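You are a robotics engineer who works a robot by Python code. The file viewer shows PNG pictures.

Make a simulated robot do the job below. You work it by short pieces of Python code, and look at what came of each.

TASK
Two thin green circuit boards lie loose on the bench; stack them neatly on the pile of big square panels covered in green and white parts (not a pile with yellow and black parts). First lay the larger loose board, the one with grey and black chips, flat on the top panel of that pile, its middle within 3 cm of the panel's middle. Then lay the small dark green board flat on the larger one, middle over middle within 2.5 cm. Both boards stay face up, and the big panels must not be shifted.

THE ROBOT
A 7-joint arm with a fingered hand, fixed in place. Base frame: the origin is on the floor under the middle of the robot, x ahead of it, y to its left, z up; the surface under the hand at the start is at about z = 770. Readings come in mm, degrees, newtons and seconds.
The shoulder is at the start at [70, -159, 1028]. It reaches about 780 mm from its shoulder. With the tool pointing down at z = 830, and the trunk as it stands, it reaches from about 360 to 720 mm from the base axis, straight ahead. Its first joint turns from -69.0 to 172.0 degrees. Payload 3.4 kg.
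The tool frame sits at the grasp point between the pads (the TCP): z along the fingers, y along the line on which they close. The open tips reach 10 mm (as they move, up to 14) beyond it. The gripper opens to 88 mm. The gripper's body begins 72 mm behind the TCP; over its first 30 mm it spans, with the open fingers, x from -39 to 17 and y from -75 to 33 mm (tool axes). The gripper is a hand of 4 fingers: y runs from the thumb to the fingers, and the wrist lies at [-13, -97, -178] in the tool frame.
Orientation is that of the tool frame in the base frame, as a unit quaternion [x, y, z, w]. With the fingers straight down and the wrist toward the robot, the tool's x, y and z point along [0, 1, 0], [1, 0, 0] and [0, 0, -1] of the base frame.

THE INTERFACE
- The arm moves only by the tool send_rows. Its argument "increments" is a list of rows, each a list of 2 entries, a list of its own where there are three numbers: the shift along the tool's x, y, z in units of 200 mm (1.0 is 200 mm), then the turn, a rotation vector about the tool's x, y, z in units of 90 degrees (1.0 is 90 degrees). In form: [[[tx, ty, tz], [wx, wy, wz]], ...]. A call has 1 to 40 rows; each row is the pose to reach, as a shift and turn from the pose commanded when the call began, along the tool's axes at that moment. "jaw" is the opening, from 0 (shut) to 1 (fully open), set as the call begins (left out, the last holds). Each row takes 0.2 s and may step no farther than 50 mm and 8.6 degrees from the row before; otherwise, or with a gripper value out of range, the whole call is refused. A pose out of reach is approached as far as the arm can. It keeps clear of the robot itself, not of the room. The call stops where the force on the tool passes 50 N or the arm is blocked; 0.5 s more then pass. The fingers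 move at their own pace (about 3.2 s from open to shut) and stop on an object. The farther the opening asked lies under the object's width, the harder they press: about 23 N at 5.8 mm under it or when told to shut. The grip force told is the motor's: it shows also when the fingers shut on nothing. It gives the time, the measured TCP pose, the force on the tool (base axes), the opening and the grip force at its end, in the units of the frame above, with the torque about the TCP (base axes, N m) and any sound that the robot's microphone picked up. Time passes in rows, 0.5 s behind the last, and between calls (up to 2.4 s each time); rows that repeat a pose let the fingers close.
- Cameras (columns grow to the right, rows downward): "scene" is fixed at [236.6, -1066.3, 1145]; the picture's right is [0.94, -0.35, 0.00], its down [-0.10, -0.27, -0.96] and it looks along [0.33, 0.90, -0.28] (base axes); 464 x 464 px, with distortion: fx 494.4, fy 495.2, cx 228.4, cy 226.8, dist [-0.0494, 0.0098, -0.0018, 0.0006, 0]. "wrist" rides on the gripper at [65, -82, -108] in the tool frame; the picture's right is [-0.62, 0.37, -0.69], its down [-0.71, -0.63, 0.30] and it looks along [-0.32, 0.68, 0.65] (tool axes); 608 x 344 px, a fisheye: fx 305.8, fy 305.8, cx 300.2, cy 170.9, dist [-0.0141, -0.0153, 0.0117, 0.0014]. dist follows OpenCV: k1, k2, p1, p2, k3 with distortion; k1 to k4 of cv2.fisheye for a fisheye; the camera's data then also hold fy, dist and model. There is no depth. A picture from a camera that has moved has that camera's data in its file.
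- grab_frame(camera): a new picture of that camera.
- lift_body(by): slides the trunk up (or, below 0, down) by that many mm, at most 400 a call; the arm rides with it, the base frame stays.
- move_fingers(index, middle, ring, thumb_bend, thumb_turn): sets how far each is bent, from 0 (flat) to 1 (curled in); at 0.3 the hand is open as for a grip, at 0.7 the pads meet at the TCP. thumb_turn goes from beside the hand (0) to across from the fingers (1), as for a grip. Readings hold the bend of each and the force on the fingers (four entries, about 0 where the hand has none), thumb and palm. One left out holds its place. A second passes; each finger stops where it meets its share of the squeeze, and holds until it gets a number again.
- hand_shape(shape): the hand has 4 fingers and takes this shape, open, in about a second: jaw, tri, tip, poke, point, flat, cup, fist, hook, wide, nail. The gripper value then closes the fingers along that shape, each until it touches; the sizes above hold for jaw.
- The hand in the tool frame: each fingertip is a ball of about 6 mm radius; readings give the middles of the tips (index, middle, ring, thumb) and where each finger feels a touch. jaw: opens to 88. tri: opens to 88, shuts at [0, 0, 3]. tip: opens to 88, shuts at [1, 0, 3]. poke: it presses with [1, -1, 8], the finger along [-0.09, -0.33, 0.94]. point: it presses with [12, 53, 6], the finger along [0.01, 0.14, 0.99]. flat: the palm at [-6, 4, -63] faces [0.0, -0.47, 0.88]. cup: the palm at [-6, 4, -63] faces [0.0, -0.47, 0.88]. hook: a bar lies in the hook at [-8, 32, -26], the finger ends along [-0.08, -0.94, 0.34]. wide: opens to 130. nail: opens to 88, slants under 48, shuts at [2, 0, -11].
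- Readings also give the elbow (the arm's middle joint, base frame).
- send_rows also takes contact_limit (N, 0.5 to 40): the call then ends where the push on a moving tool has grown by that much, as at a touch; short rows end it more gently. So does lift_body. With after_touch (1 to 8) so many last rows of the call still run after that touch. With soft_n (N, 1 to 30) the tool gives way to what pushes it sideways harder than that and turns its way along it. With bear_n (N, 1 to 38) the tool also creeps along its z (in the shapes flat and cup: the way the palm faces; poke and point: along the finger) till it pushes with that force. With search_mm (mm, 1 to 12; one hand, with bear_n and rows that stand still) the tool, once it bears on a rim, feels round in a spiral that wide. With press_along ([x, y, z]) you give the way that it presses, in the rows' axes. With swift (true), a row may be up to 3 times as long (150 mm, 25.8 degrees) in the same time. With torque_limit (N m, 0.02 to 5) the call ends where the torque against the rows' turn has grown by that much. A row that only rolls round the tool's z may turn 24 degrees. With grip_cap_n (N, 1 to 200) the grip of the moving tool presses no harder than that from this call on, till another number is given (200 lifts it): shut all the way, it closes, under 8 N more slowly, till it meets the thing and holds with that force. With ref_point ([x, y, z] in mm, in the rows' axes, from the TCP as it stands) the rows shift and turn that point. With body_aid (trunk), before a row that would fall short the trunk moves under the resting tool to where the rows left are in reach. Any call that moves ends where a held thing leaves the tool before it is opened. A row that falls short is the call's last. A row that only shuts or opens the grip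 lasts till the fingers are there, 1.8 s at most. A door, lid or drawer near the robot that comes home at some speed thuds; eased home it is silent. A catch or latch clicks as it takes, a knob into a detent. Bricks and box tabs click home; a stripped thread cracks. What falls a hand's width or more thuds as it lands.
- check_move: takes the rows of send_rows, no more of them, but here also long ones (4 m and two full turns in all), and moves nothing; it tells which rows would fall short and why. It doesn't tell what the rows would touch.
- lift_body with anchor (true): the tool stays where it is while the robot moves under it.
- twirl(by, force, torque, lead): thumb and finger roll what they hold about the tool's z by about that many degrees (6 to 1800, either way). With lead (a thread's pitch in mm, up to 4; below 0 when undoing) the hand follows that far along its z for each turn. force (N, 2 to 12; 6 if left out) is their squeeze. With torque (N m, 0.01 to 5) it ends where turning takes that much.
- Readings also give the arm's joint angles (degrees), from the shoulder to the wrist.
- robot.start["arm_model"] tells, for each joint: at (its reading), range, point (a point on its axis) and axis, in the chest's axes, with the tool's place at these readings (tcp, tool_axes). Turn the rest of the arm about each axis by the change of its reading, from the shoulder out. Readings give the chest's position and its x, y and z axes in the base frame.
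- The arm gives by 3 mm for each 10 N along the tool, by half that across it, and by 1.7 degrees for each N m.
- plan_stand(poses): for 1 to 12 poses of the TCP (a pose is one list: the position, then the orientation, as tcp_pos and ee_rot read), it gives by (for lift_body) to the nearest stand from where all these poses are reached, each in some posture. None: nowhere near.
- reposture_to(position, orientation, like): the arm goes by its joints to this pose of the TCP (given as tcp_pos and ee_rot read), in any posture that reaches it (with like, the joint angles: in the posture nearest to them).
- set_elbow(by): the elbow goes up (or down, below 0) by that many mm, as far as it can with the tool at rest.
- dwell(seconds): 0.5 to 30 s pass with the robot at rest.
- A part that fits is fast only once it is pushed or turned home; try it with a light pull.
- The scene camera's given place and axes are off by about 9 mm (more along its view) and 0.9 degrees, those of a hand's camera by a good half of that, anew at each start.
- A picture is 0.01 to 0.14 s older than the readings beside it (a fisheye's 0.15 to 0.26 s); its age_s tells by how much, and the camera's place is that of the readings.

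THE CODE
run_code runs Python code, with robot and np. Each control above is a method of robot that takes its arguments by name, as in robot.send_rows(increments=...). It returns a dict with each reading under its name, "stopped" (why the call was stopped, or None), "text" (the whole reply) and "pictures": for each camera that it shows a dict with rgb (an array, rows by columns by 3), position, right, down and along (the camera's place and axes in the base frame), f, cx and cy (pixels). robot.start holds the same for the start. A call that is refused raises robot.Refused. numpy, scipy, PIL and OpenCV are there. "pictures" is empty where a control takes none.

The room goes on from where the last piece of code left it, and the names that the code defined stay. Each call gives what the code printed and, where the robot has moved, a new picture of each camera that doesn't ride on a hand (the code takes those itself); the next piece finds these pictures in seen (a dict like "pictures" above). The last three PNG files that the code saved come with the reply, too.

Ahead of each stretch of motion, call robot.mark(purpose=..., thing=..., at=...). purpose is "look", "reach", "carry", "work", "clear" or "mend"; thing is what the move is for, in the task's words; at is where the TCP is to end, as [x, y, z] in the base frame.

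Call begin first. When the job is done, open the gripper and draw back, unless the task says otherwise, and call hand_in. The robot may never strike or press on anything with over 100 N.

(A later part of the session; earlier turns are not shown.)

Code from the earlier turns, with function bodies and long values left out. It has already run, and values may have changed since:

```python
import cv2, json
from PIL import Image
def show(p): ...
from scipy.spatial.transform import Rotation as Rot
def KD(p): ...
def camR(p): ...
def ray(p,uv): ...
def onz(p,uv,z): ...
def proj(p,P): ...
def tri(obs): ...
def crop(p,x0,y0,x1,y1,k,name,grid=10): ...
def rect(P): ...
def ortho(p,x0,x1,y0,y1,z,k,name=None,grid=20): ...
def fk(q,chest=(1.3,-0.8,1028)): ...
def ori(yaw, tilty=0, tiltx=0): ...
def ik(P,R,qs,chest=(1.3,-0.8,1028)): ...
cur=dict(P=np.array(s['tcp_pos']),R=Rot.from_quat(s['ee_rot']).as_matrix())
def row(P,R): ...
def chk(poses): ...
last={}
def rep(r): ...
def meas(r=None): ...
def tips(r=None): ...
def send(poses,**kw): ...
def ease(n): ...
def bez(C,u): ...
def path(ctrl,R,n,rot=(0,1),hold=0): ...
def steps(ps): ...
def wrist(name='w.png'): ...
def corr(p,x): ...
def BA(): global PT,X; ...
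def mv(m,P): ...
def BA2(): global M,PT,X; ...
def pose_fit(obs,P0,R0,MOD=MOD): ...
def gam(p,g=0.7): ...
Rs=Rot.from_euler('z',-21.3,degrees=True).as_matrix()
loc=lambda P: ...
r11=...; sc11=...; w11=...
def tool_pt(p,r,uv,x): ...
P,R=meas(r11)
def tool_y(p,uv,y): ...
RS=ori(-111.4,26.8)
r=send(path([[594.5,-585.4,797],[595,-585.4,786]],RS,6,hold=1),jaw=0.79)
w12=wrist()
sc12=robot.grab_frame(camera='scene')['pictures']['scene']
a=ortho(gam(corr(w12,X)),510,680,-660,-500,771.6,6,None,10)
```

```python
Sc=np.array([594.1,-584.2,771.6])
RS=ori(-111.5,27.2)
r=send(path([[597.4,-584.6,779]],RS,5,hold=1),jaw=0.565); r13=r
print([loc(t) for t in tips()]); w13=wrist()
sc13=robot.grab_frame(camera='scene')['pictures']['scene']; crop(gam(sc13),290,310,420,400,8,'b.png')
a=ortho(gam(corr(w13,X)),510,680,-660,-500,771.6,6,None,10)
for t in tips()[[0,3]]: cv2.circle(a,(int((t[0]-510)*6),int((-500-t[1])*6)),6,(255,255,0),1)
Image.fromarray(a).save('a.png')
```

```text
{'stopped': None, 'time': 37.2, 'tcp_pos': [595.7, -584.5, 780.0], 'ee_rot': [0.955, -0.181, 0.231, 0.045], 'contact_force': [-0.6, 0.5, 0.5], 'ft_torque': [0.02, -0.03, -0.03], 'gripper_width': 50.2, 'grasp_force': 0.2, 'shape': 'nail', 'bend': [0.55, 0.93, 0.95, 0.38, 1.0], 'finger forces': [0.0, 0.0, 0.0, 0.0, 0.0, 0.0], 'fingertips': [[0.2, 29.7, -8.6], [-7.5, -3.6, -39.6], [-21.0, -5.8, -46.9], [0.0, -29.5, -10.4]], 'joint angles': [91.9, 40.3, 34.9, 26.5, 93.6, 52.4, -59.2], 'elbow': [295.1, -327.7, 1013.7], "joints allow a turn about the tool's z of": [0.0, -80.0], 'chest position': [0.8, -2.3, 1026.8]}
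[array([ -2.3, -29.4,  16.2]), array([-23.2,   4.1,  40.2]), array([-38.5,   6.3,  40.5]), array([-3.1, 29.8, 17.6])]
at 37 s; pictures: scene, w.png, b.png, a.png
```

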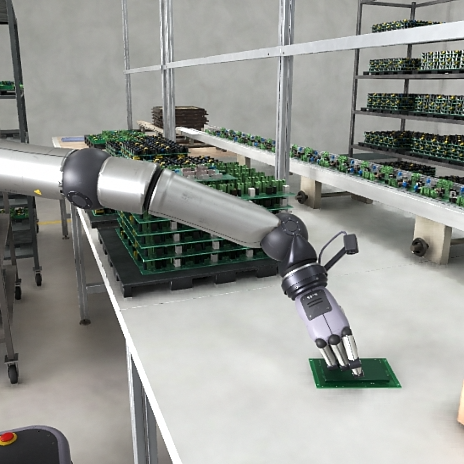

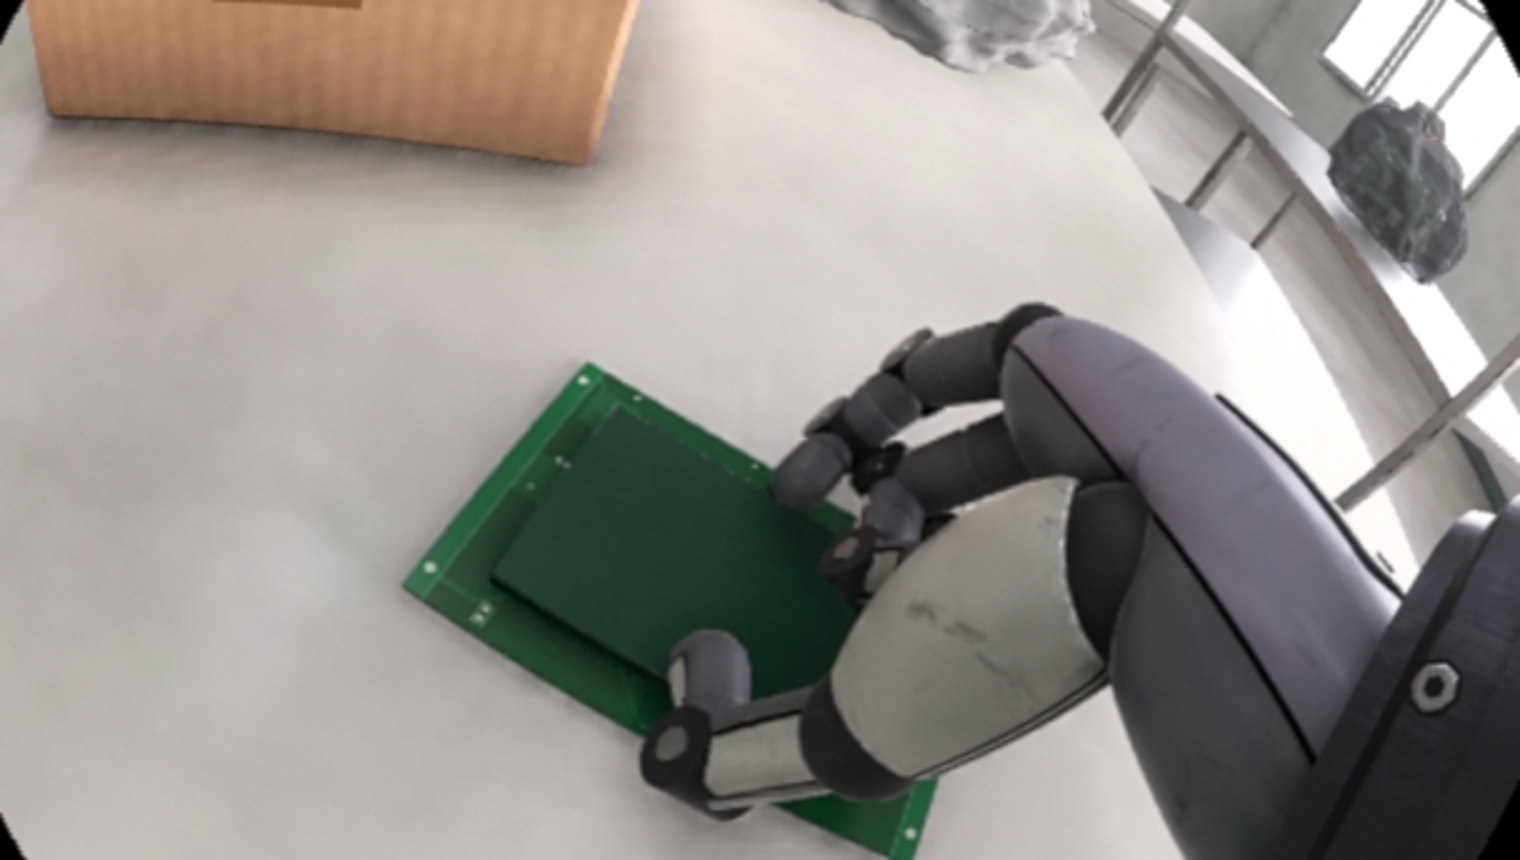

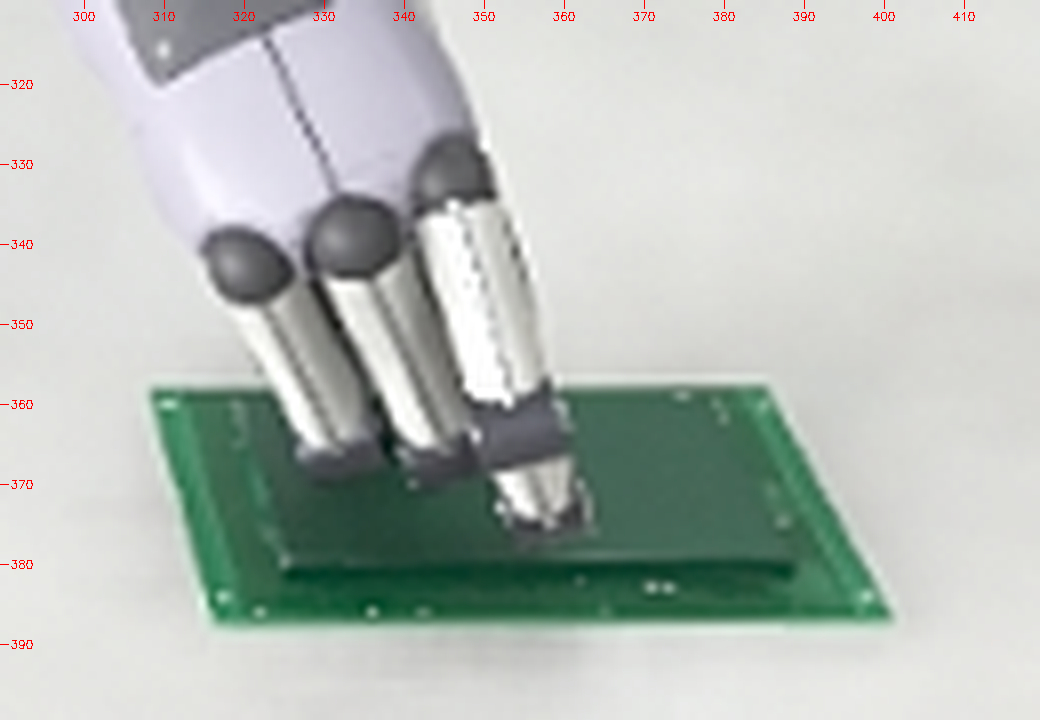

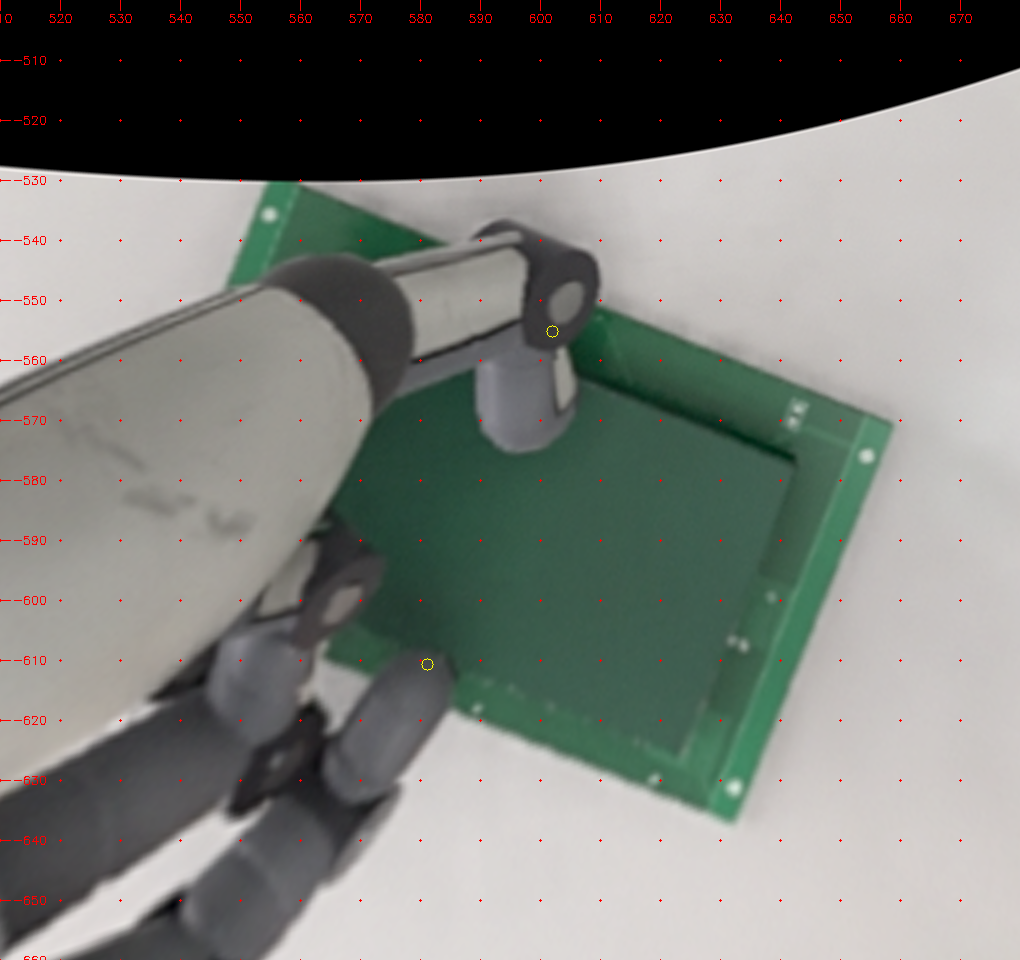

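```python
def touches(r=None):
    r=r or last['r']; P,R=meas(r); return [None if t is None else R@np.array(t)+P for t in r.get('touch',[None]*4)]
ps=[(np.array([597.6,-584.3,z]),RS) for z in (776.5,774.5,773,771.5,770,768.5,767,765.5,764.5)]
r=send(ps,contact_limit=3.0); r14=r
print([loc(t) for t in tips()],[None if t is None else loc(t) for t in touches()]); w14=wrist()
sc14=robot.grab_frame(camera='scene')['pictures']['scene']; crop(gam(sc14),290,310,420,400,8,'b.png')
```

```text
{'stopped': "stopped in row 9: the force on the tool changed by as much as was asked; the commanded pose now lies on the row's line, as far along as the tool got", 'time': 39.5, 'tcp_pos': [597.2, -583.7, 771.3], 'ee_rot': [0.955, -0.181, 0.231, 0.045], 'contact_force': [0.5, -0.7, 1.0], 'ft_torque': [0.03, 0.0, -0.02], 'gripper_width': 49.7, 'grasp_force': 0.0, 'shape': 'nail', 'bend': [0.53, 0.93, 0.95, 0.38, 1.0], 'finger forces': [1.0, 0.0, 0.0, 0.0, 0.9, 0.0], 'fingertips': [[0.1, 30.9, -9.9], [-7.5, -3.6, -39.6], [-21.0, -5.8, -46.9], [-0.6, -32.2, -10.5]], 'touch': [[-1.5, 26.8, -6.3], None, None, [-2.6, -27.2, -2.9]], 'joint angles': [88.9, 39.1, 36.0, 23.0, 94.9, 51.9, -60.4], 'elbow': [295.6, -322.4, 1000.8], "joints allow a turn about the tool's z of": [0.0, -80.0], 'chest position': [0.6, -2.1, 1026.8], 'stopped in row 9': "the force on the tool changed by as much as was asked; the commanded pose now lies on the row's line, as far along as the tool got"}
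[array([ -1.8, -29.3,   8.6]), array([-22.1,   5.4,  31.5]), array([-37.4,   7.6,  31.8]), array([-2.5, 33.8,  8.7])] [array([ -1.6, -25.2,   4.7]), None, None, array([-0.8, 28.8,  1. ])]
at 39 s; pictures: scene, w.png, b.png
```

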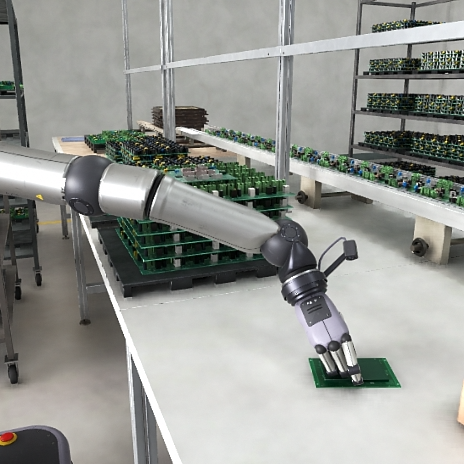

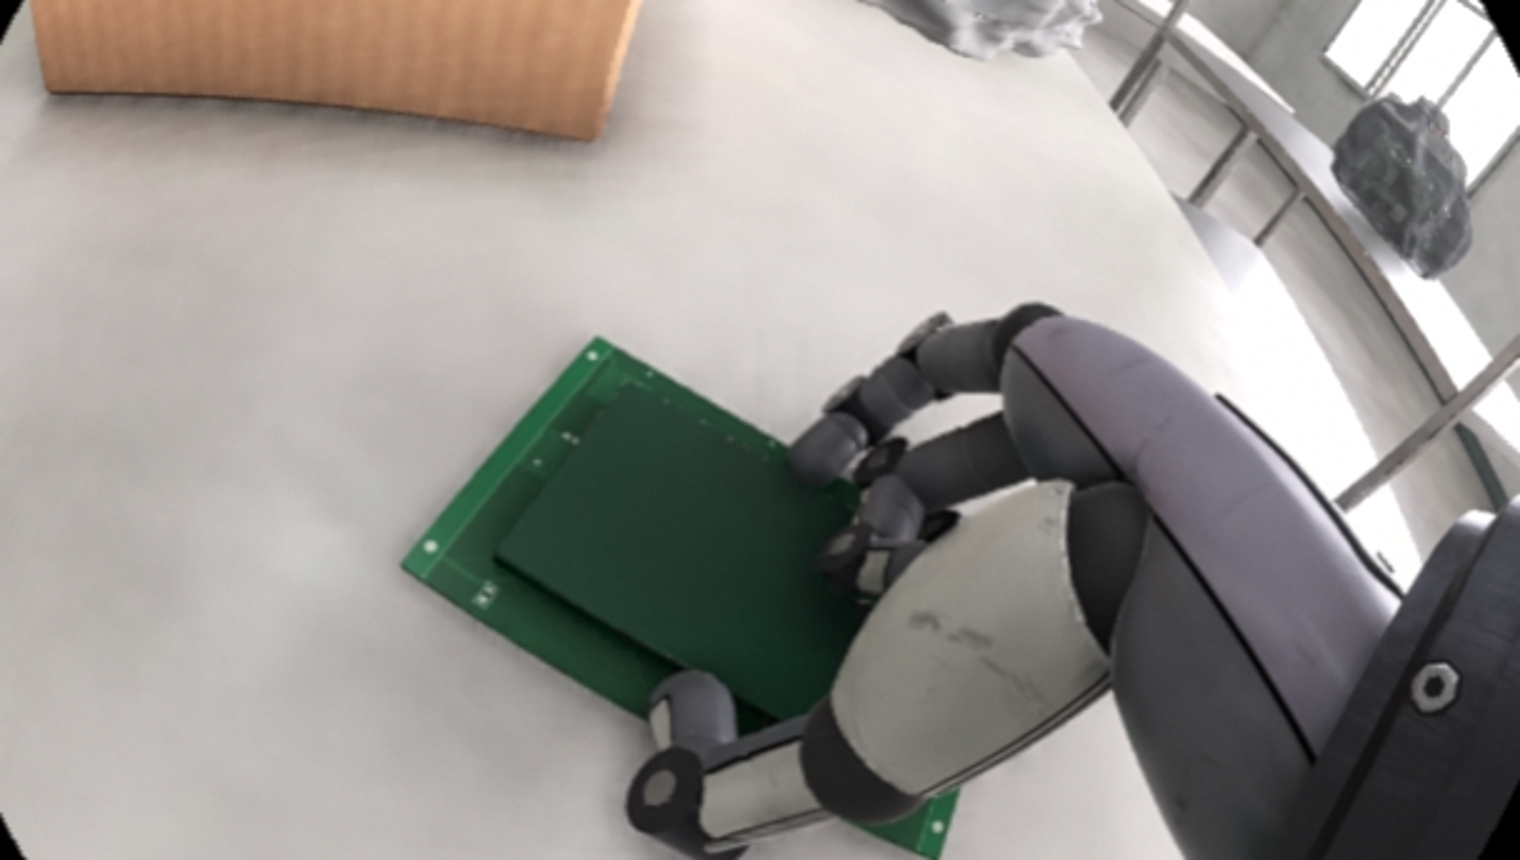

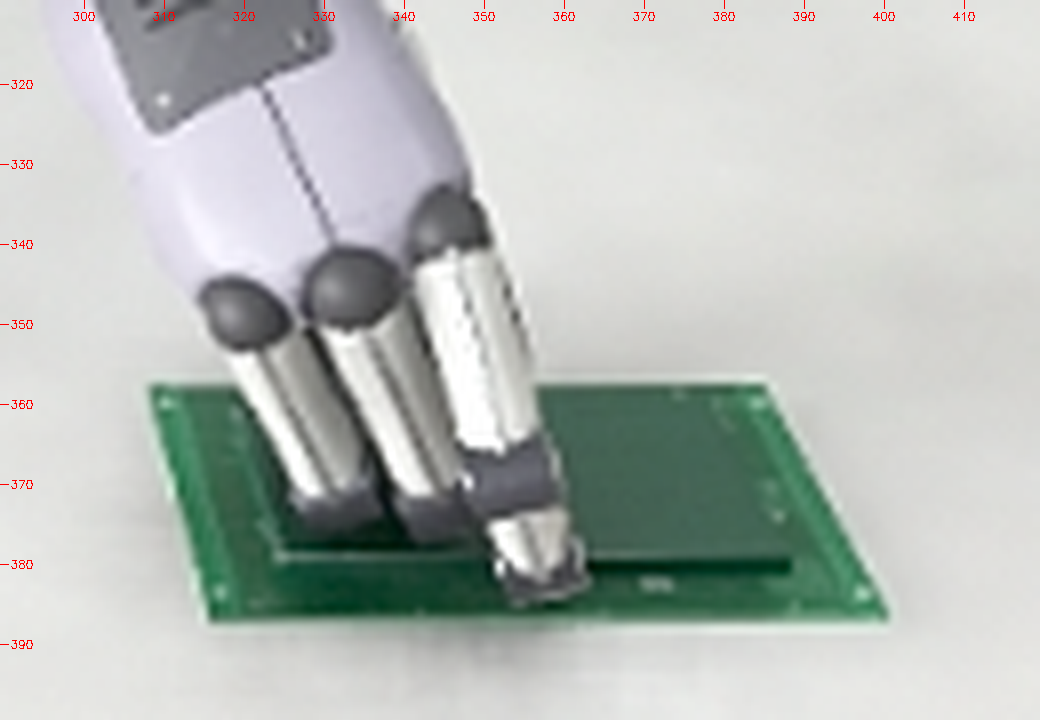

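```python
cur['R']=RS
down=[float(v) for v in RS.T@np.array([0,0,-1.])]
still=lambda n:[[[0,0,0],[0,0,0]]]*n
def info(): print([loc(t) for t in tips()[[0,3]]],[None if t is None else loc(t) for t in touches()])
r=robot.send_rows(increments=still(3),bear_n=3.5,press_along=down); rep(r); info()
r=robot.send_rows(increments=still(6),jaw=0.0,grip_cap_n=10,bear_n=3.0,press_along=down); rep(r); info(); r15=r
w15=wrist()
sc15=robot.grab_frame(camera='scene')['pictures']['scene']; crop(gam(sc15),290,310,420,400,8,'b.png')
```

```text
{'stopped': None, 'time': 40.4, 'tcp_pos': [597.8, -586.3, 770.9], 'ee_rot': [0.955, -0.181, 0.232, 0.044], 'contact_force': [0.2, -0.2, 2.2], 'mean force': [0.35, -0.67, 2.7], 'ft_torque': [0.03, 0.0, -0.01], 'gripper_width': 49.6, 'grasp_force': 0.1, 'shape': 'nail', 'bend': [0.54, 0.93, 0.95, 0.38, 1.0], 'finger forces': [0.4, 0.0, 0.0, 0.1, 2.0, 0.1], 'fingertips': [[-0.3, 30.5, -9.7], [-7.5, -3.6, -39.6], [-21.0, -5.8, -46.9], [-0.6, -32.2, -10.5]], 'touch': [[-1.2, 26.3, -7.2], None, None, [-3.4, -29.2, -3.5]], 'joint angles': [88.5, 38.9, 36.3, 22.3, 95.1, 51.8, -60.8], 'elbow': [294.7, -321.3, 998.2], "joints allow a turn about the tool's z of": [0.0, -80.0], 'chest position': [0.5, -2.0, 1026.8]}
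[array([ -0.6, -31.1,   7.8]), array([-1. , 31.6,  8.4])] [array([ -0.2, -26.9,   5.1]), None, None, array([-0.3, 28.6,  0.8])]
{'stopped': None, 'time': 42.4, 'tcp_pos': [597.4, -586.1, 770.5], 'ee_rot': [0.955, -0.181, 0.231, 0.044], 'contact_force': [-1.0, -0.2, 3.0], 'mean force': [-0.61, -0.32, 3.07], 'ft_torque': [0.01, 0.02, -0.04], 'gripper_width': 42.5, 'grasp_force': 4.7, 'shape': 'nail', 'bend': [0.58, 0.97, 0.99, 0.38, 1.0], 'finger forces': [5.3, 0.0, 0.0, 0.1, 4.1, 0.1], 'fingertips': [[0.6, 26.4, -10.8], [-6.8, -3.4, -44.8], [-20.6, -4.7, -51.1], [1.0, -29.1, -10.7]], 'touch': [[-1.4, 24.8, -7.6], None, None, [-0.9, -25.2, -5.7]], 'joint angles': [88.5, 39.0, 36.2, 22.5, 95.0, 51.8, -60.6], 'elbow': [299.0, -323.0, 998.1], "joints allow a turn about the tool's z of": [0.0, -80.0], 'chest position': [1.5, -0.3, 1027.7]}
[array([ -0.7, -27. ,   8.8]), array([-0.2, 28.5,  8.9])] [array([ -1. , -25.4,   5. ]), None, None, array([ 0.4, 24.6,  3.5])]
at 42 s; pictures: scene, w.png, b.png
```

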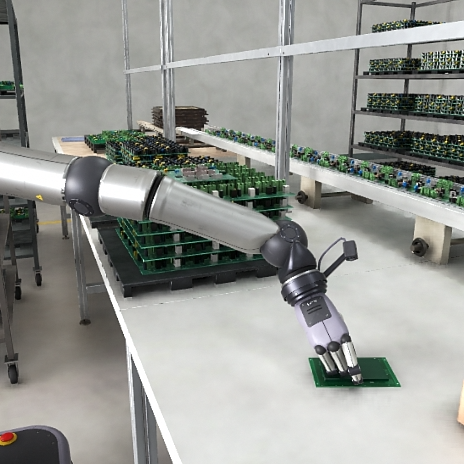

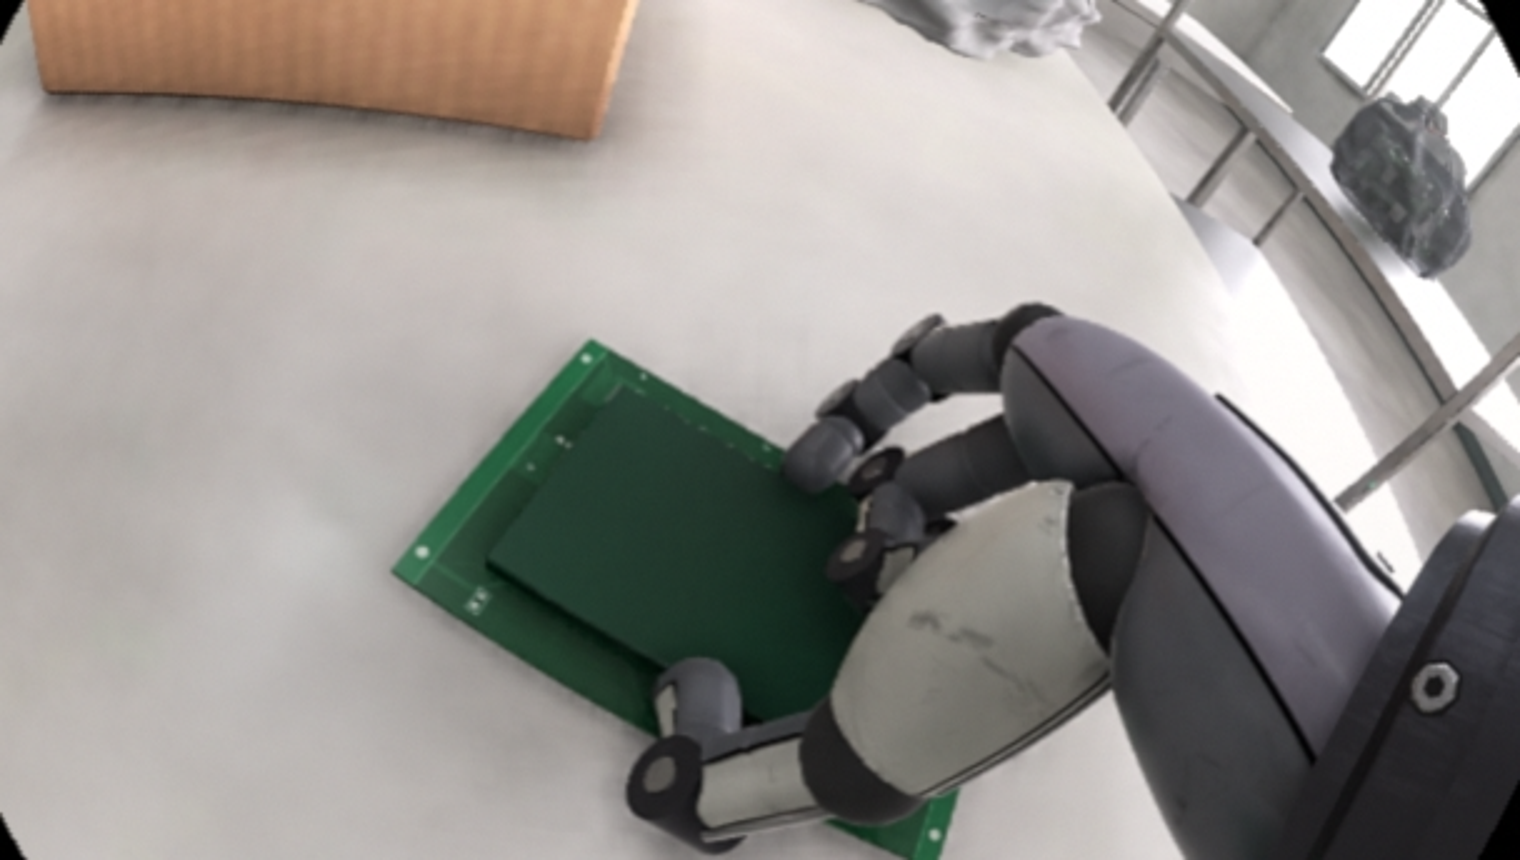

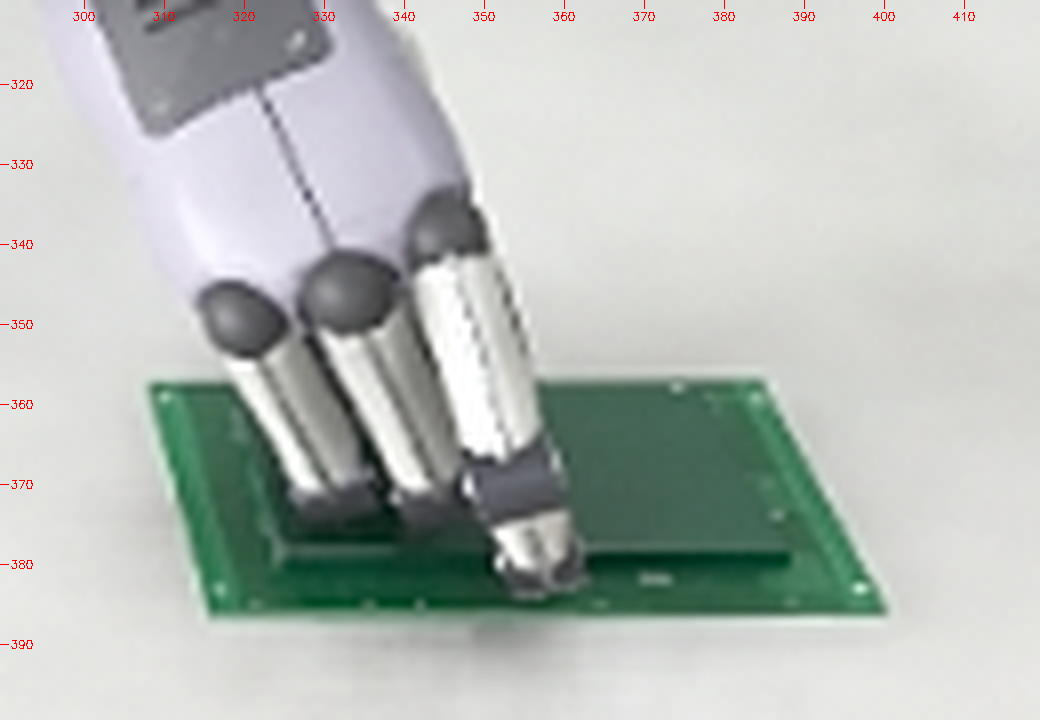

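```python
robot.mark(purpose='carry',thing='the small dark green board',at=[551,-28,962])
cur['P']=np.array([598.2,-585.6,768.5]); cur['R']=RS
P=cur['P'].copy()
r=send([(P+[-0.15*d,0.1*d,d],RS) for d in (0,0,1.5,3.5,6,10,14,17,18)]); info(); r16=r
w16=wrist()
sc16=robot.grab_frame(camera='scene')['pictures']['scene']; crop(gam(sc16),290,310,420,400,8,'b.png')
```

```text
{'stopped': None, 'time': 44.6, 'tcp_pos': [593.7, -582.3, 785.3], 'ee_rot': [0.955, -0.181, 0.231, 0.044], 'contact_force': [0.2, 0.9, -0.9], 'ft_torque': [0.01, 0.02, 0.03], 'gripper_width': 42.4, 'grasp_force': 10.0, 'shape': 'nail', 'bend': [0.57, 1.0, 1.0, 0.38, 1.0], 'finger forces': [9.7, 0.0, 0.0, 0.1, 9.6, 0.0], 'fingertips': [[1.7, 27.8, -9.7], [-6.7, -1.8, -49.4], [-20.1, -4.3, -54.3], [0.6, -28.1, -11.1]], 'touch': [[-2.6, 25.5, -5.4], None, None, [-1.9, -24.4, -4.8]], 'joint angles': [95.8, 42.1, 33.1, 32.4, 91.1, 52.9, -56.0], 'elbow': [290.6, -333.3, 1022.4], "joints allow a turn about the tool's z of": [0.0, -90.0], 'chest position': [0.4, -1.8, 1026.9]}
[array([ -4.1, -26.2,  23.1]), array([-5.5, 29.7, 23.8])] [array([ -5.9, -23.9,  17.3]), None, None, array([-4.9, 26. , 17.1])]
at 45 s; pictures: scene, w.png, b.png
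```

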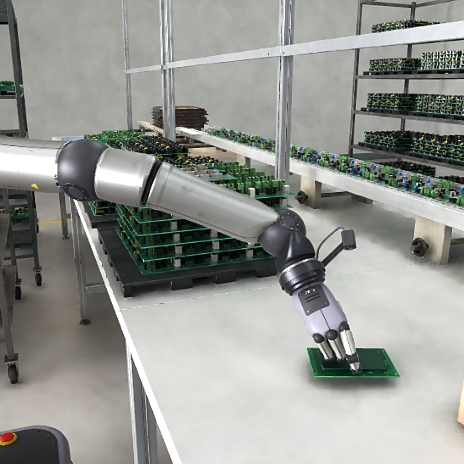

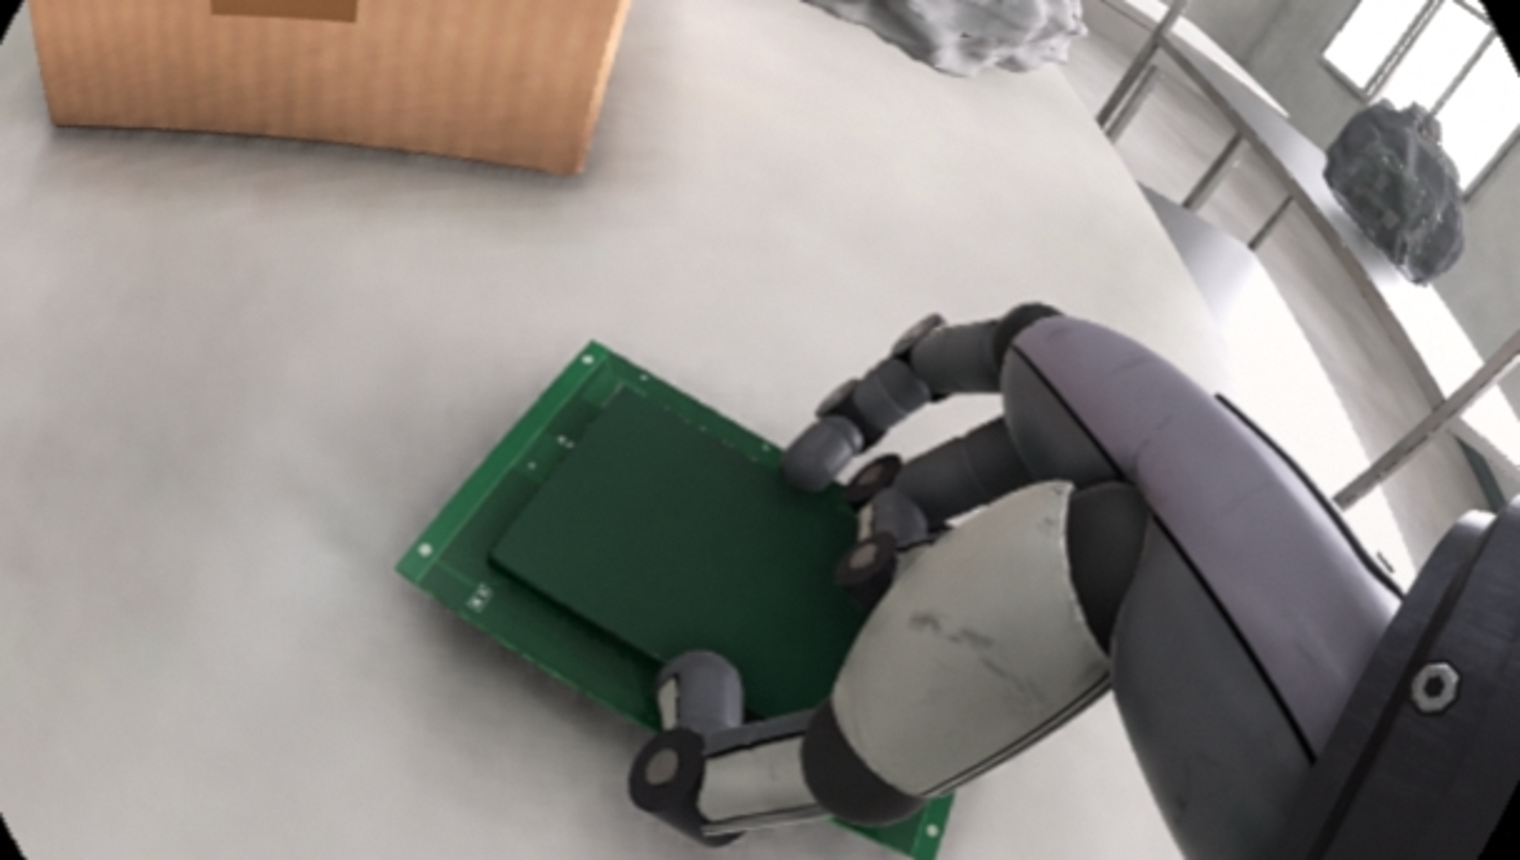

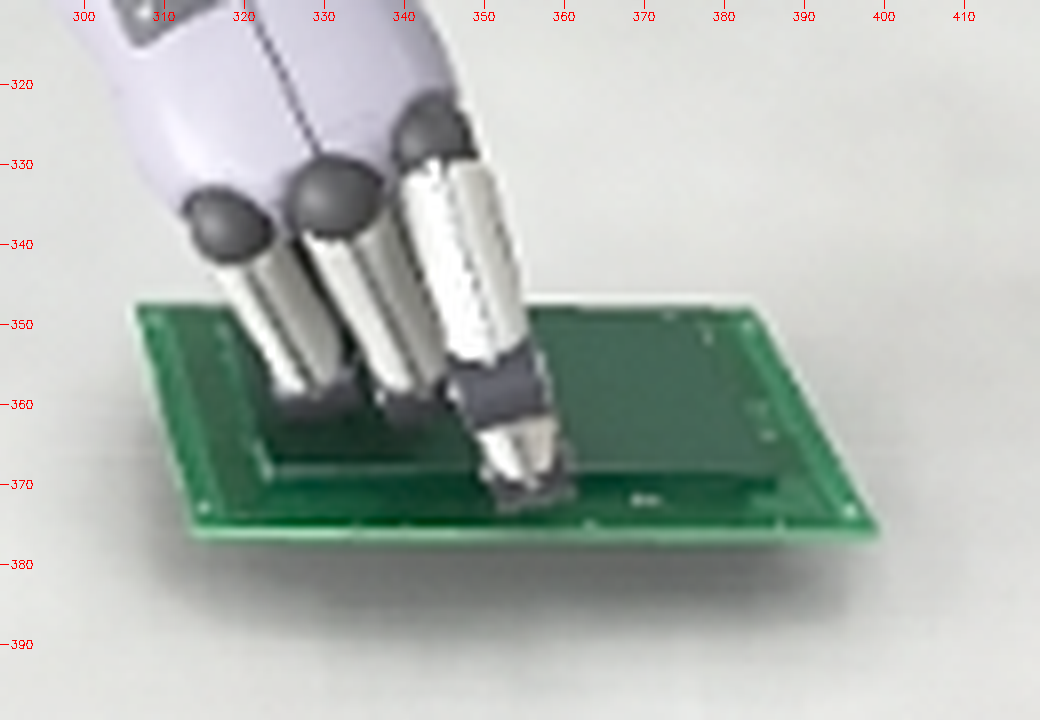

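```python
w16b=robot.grab_frame(camera='wrist')['pictures']['wrist']
def dot(p,uv,rad=4):
    x,y=int(round(uv[0])),int(round(uv[1])); a=p['rgb'][y-rad:y+rad+1,x-rad:x+rad+1,0].astype(float); a=np.clip(a-(np.median(a)+a.max())/2,0,None)
    Y,Xx=np.mgrid[-rad:rad+1,-rad:rad+1]; return np.array([x+(a*Xx).sum()/a.sum(),y+(a*Y).sum()/a.sum()])
H={'h2':(170,219.5),'h3':(234.8,143.3),'h1':(372.5,332)}
for k,uv in H.items(): print(k,np.round(dot(w16,uv),2).tolist(),np.round(dot(w16b,uv),2).tolist())
for k,uv in {'h2':(171.6,226.7),'h3':(233.3,152),'h1':(363.7,333)}.items(): print(k,loc(onz(corr(w13,X),dot(w13,uv),772.3)))
SM={'h1':np.array([-51.3,32.2,0]),'h2':np.array([51.3,32.2,0]),'h3':np.array([51.3,-32.2,0]),'S1':np.array([-55,35.8,0]),'S2':np.array([55,35.8,0]),'S3':np.array([55,-35.8,0]),'S4':np.array([-55,-35.8,0])}
for k,uv in {'h2':(171.6,226.7),'h3':(233.3,152),'h1':(363.7,333)}.items(): SM[k]=loc(onz(corr(w13,X),dot(w13,uv),771.6))-[0.2,0.5,0]
obs=[(w16b,k,dot(w16b,uv)) for k,uv in H.items()]+[(w16b,'S2',(157.6,227)),(w16b,'S3',(236.8,135.4))]
pose_fit(obs,Sc+[0,0,14],Rs,SM)
obs2=[(sc16,'S1',(306.2,347.1)),(sc16,'S2',(383.4,347.8)),(sc16,'S3',(399.5,376.2)),(sc16,'S4',(313.5,376))]
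pose_fit(obs2,Sc+[0,0,14],Rs,SM)
Ps,Rs2=pose_fit(obs+obs2,Sc+[0,0,14],Rs,SM)
Pt,Rt=meas(r16); Rts=Rt.T@Rs2; Pts=Rt.T@(Ps-Pt); print(Pts)
Rg2=Rot.from_euler('z',90,degrees=True).as_matrix()@Rts.T; Pg2=np.array([551.5,-28,963])-Rg2@Pts; print(Pg2,Rg2.round(2).tolist())
ps=path([[575,-560,900],[545,-440,1060],[545,-120,1050],Pg2+[0,0,22]],Rg2,32,rot=(0.08,0.97)); print(steps(ps))
q=np.array(r16['joint angles'])
for i,(P_,R_) in enumerate(ps):
    q,e=ik(P_,R_,q); pts=fk(q)[2]
    if i%3==1: print(P_,q,round(e,1),pts[3],pts[5])
print(chk(ps))
```

```text
h2 [169.63, 219.36] [169.63, 219.36]
h3 [233.21, 141.58] [233.18, 141.55]
h1 [372.51, 331.81] [372.5, 331.79]
h2 [53.  29.9  0.7]
h3 [ 53.3 -29.6   0.7]
h1 [-54.4  31.3   0.7]
pose [ 591.9 -581.5  787.1] [-22.4   3.3  -0.6] rms 0.35036014095291806
pose [ 589.8 -583.9  787.6] [-21.8   0.1   0.2] rms 0.12719506529031974
pose [ 591.4 -581.4  786.2] [-21.6   0.3   0. ] rms 0.4196428242968795
[-1.8  0.  -2. ]
[551.5 -25.5 962.1] [[-0.0, 1.0, -0.0], [0.89, 0.0, 0.46], [0.46, -0.0, -0.89]]
(np.float64(38.1672024402781), np.float64(9.208518435656991))
[ 594.7 -582.8  790.9] [ 95.   41.8  33.9  30.5  92.1  53.  -57.8] 0.0 [ 291.6 -332.5 1024.2] [ 544.2 -458.8  943.4]
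[ 590.5 -576.1  814.1] [103.2  44.6  30.9  40.3  88.1  55.3 -53.8] 0.0 [ 281.  -343.6 1052.8] [ 540.  -452.   966.6]
[ 582.7 -556.4  856.4] [116.6  48.3  27.3  54.7  82.4  59.7 -50.2] 0.0 [ 257.7 -358.  1093.9] [ 528.4 -434.  1008.9]
[ 572.5 -513.2  911.6] [134.9  54.4  24.   73.7  75.2  62.9 -53.3] 0.0 [ 211.7 -378.4 1132. ] [ 496.5 -403.  1064.1]
[ 561.9 -438.8  966.6] [152.3  61.7  23.5  91.1  72.6  63.3 -67.5] 0.0 [ 160.8 -398.6 1143.1] [ 451.4 -363.2 1119.1]
[ 553.7 -336.9 1006.6] [159.5  65.1  28.6 101.4  80.9  59.3 -88.3] 0.0 [ 140.4 -405.8 1141.8] [ 420.8 -319.9 1159. ]
[ 549.4 -225.8 1023.1] [ 154.4   60.8   37.5  104.5   95.3   51.4 -106.7] 0.0 [ 157.2 -393.5 1155.7] [ 421.8 -267.5 1175.3]
[ 548.5 -130.  1018.7] [ 145.5   52.8   45.8  104.   105.2   44.4 -117.4] 0.0 [ 192.7 -368.  1170.5] [ 439.  -207.7 1170.8]
[ 549.6  -66.  1003.7] [ 139.8   45.2   49.5  103.1  107.3   39.3 -118.4] 0.0 [ 222.8 -340.8 1179. ] [ 451.2 -157.5 1155.7]
[550.9 -34.3 989.6] [ 137.9   40.2   49.4  103.1  105.2   35.9 -113.6] 0.0 [ 237.9 -321.5 1185.1] [ 454.4 -127.8 1141.6]
[551.5 -25.5 984.1] [ 137.4   38.6   49.   103.2  104.    34.7 -111.4] 0.0 [ 242.2 -315.1 1187. ] [ 454.9 -119.1 1136.1]
every row is in reach
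fingertips at the last pose, as now bent (base frame): [[578.0, -27.0, 992.0], [548.0, -52.0, 1023.0], [546.0, -67.0, 1022.0], [522.0, -28.0, 993.0]]
at 45 s; pictures: scene
```

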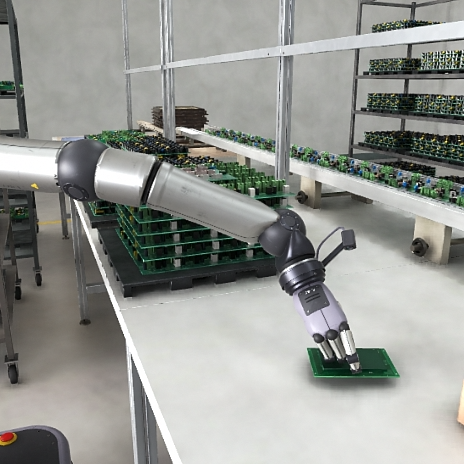

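```python
robot.mark(purpose='carry',thing='the small dark green board',at=[float(v) for v in Pg2.round()])
ps=path([[575,-560,900],[550,-440,1060],[548,-120,1050],Pg2+[0,0,22]],Rg2,30); print(steps(ps))
t=chk(ps); print(t)
if t.startswith('every'):
    r=send(ps); r17=r; w17=wrist()
    for k,uv in H.items(): print(k,np.round(dot(w17,uv),2).tolist())
    sc17=robot.grab_frame(camera='scene')['pictures']['scene']; crop(sc17,105,125,305,225,7,'b.png')
    ortho(corr(w17,X),380,740,-210,150,952,3,'a.png',20)
```

```text
(np.float64(40.69998561674428), np.float64(5.832580896122624))
every row is in reach
fingertips at the last pose, as now bent (base frame): [[578.0, -27.0, 992.0], [548.0, -52.0, 1023.0], [546.0, -67.0, 1022.0], [522.0, -28.0, 993.0]]
{'stopped': None, 'time': 51.2, 'tcp_pos': [549.4, -23.2, 983.8], 'ee_rot': [0.688, 0.686, 0.166, -0.17], 'contact_force': [0.4, 0.7, 0.1], 'ft_torque': [-0.01, 0.03, -0.02], 'gripper_width': 42.6, 'grasp_force': 10.4, 'shape': 'nail', 'bend': [0.57, 1.0, 1.0, 0.38, 1.0], 'finger forces': [9.5, 0.0, 0.0, 0.1, 9.6, 0.0], 'fingertips': [[1.7, 27.8, -9.7], [-6.7, -1.8, -49.4], [-21.2, -4.0, -55.2], [0.6, -28.1, -11.1]], 'touch': [[-2.8, 25.6, -4.5], None, None, [-1.5, -23.9, -3.6]], 'joint angles': [133.4, 40.5, 55.1, 103.1, 99.6, 39.2, -109.3], 'elbow': [248.0, -323.1, 1168.4], "joints allow a turn about the tool's z of": [130.0, -40.0], 'chest position': [0.6, -0.6, 1025.5]}
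h2 [169.65, 219.7]
h3 [234.44, 143.42]
h1 [372.67, 331.66]
at 51 s; pictures: scene, w.png, b.png, a.png
```

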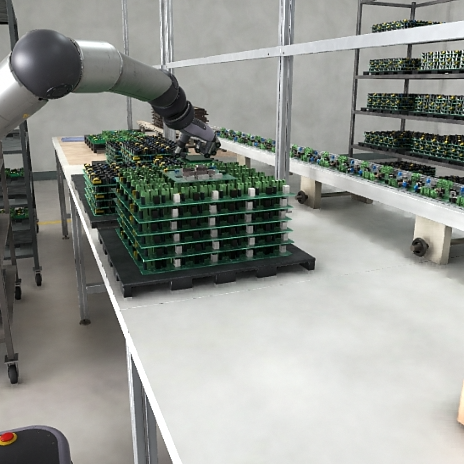

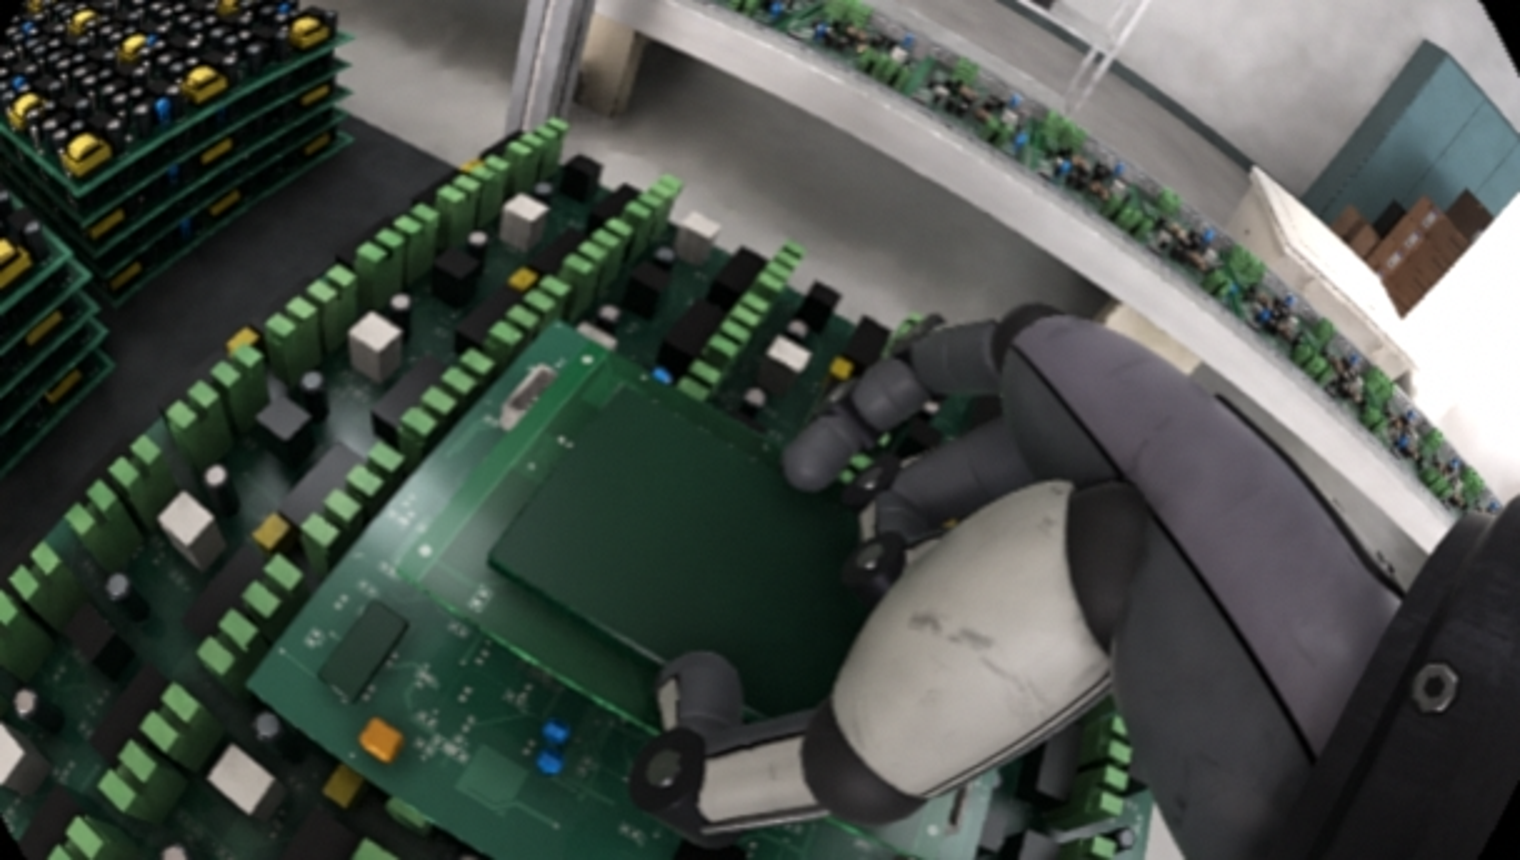

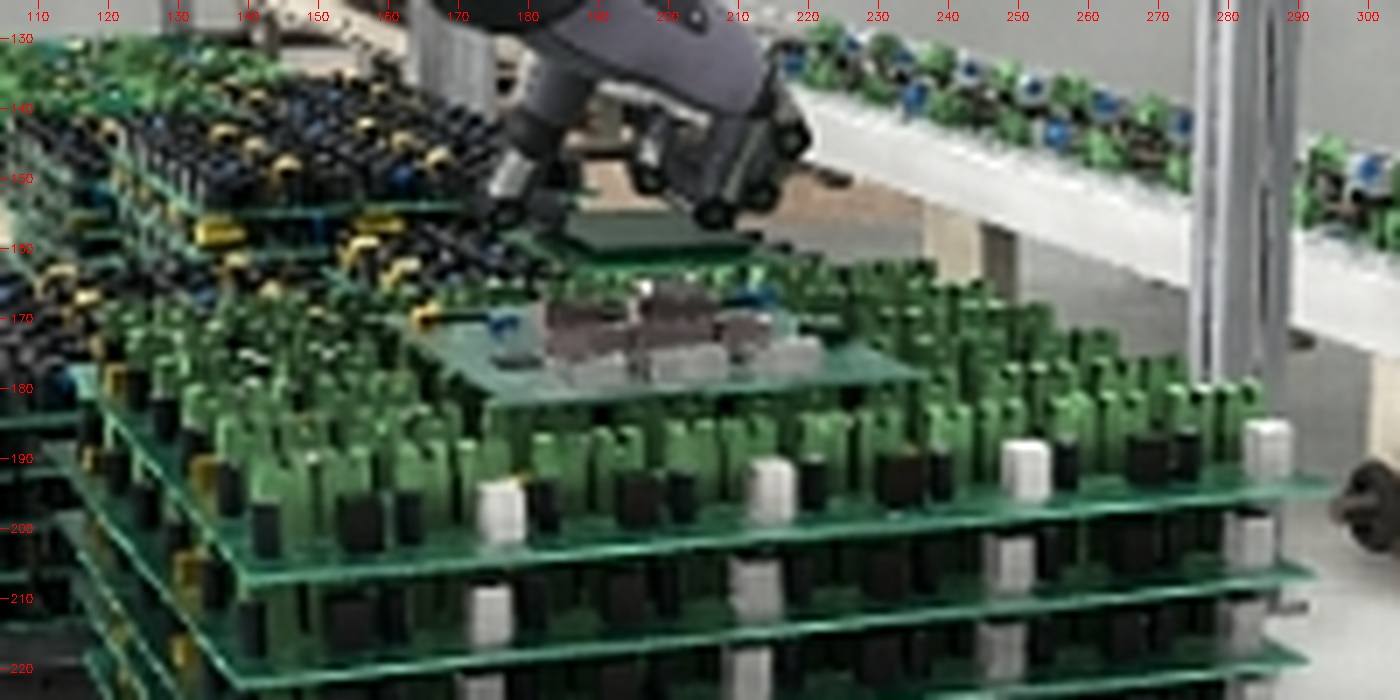

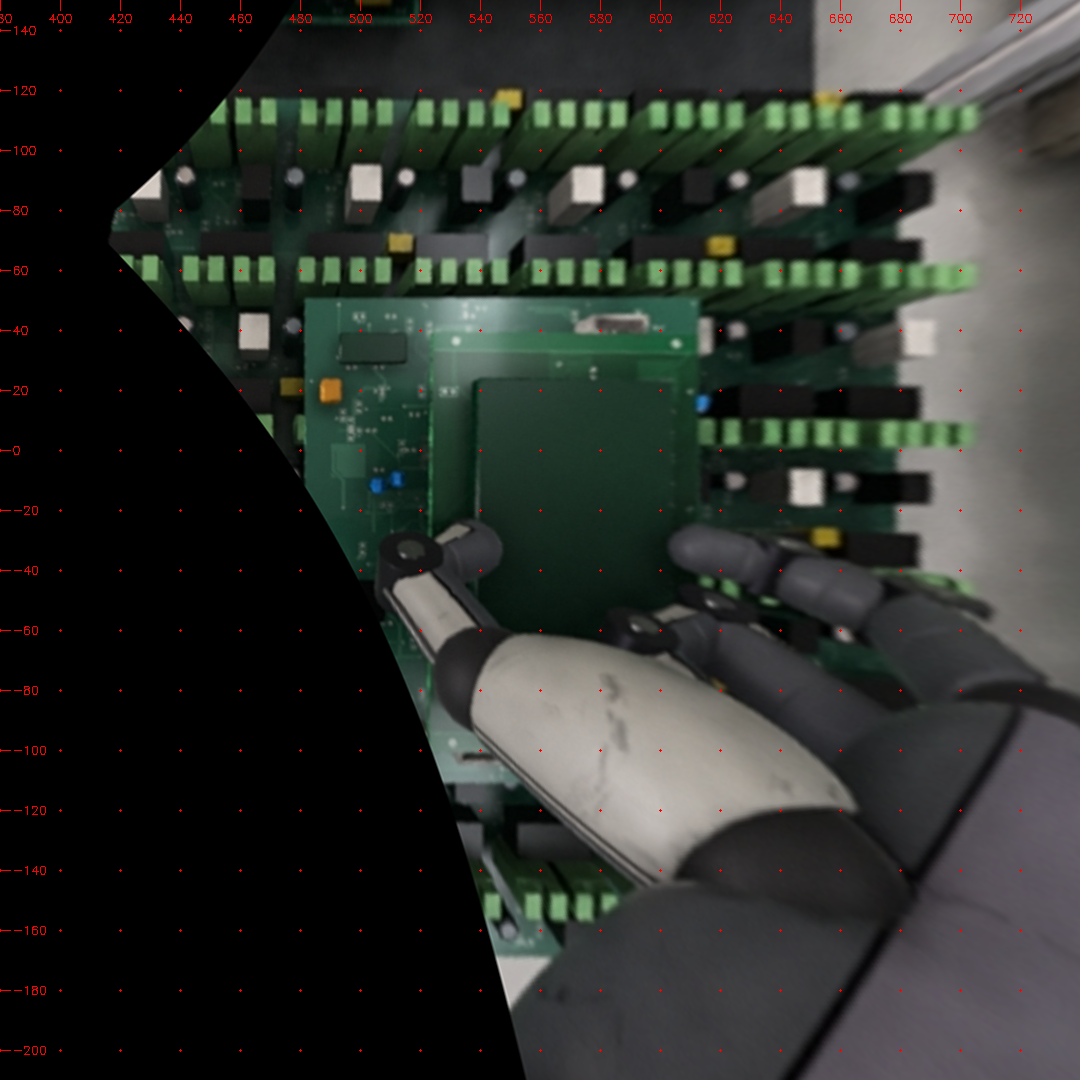

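```python
ps=[(np.array([551,y,z]),Rg2) for y,z in ((-26.5,980),(-27.5,975),(-28,971),(-28,968),(-28,966),(-28,964.5),(-28,963),(-28,961.5),(-28,960),(-28,958.5),(-28,957),(-28,955.5))]
r=send(ps,contact_limit=2.0); r18=r; w18=wrist()
for k,uv in H.items(): print(k,np.round(dot(w18,uv),2).tolist())
crop(robot.grab_frame(camera='scene')['pictures']['scene'],140,135,260,205,11,'b.png')
```

```text
{'stopped': "stopped in row 10: the force on the tool changed by as much as was asked; the commanded pose now lies on the row's line, as far along as the tool got", 'time': 53.6, 'tcp_pos': [550.2, -27.0, 962.7], 'ee_rot': [0.688, 0.686, 0.166, -0.17], 'contact_force': [1.0, -0.4, 0.2], 'ft_torque': [0.03, -0.03, -0.01], 'gripper_width': 42.5, 'grasp_force': 9.4, 'shape': 'nail', 'bend': [0.57, 1.0, 1.0, 0.38, 1.0], 'finger forces': [11.4, 0.0, 0.1, 0.0, 11.2, 0.0], 'fingertips': [[-0.2, 28.6, -10.3], [-6.7, -1.8, -49.4], [-21.2, -4.0, -55.2], [1.2, -28.7, -10.7]], 'touch': [[-3.8, 24.0, -4.7], None, None, [-1.8, -24.4, -4.0]], 'joint angles': [132.1, 40.7, 53.2, 104.7, 95.9, 36.5, -106.7], 'elbow': [248.5, -324.5, 1164.4], "joints allow a turn about the tool's z of": [130.0, -30.0], 'chest position': [0.6, -0.6, 1025.4], 'stopped in row 10': "the force on the tool changed by as much as was asked; the commanded pose now lies on the row's line, as far along as the tool got"}
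h2 [169.84, 218.23]
h3 [236.27, 142.96]
h1 [370.81, 334.06]
at 54 s; pictures: scene, w.png, b.png
```

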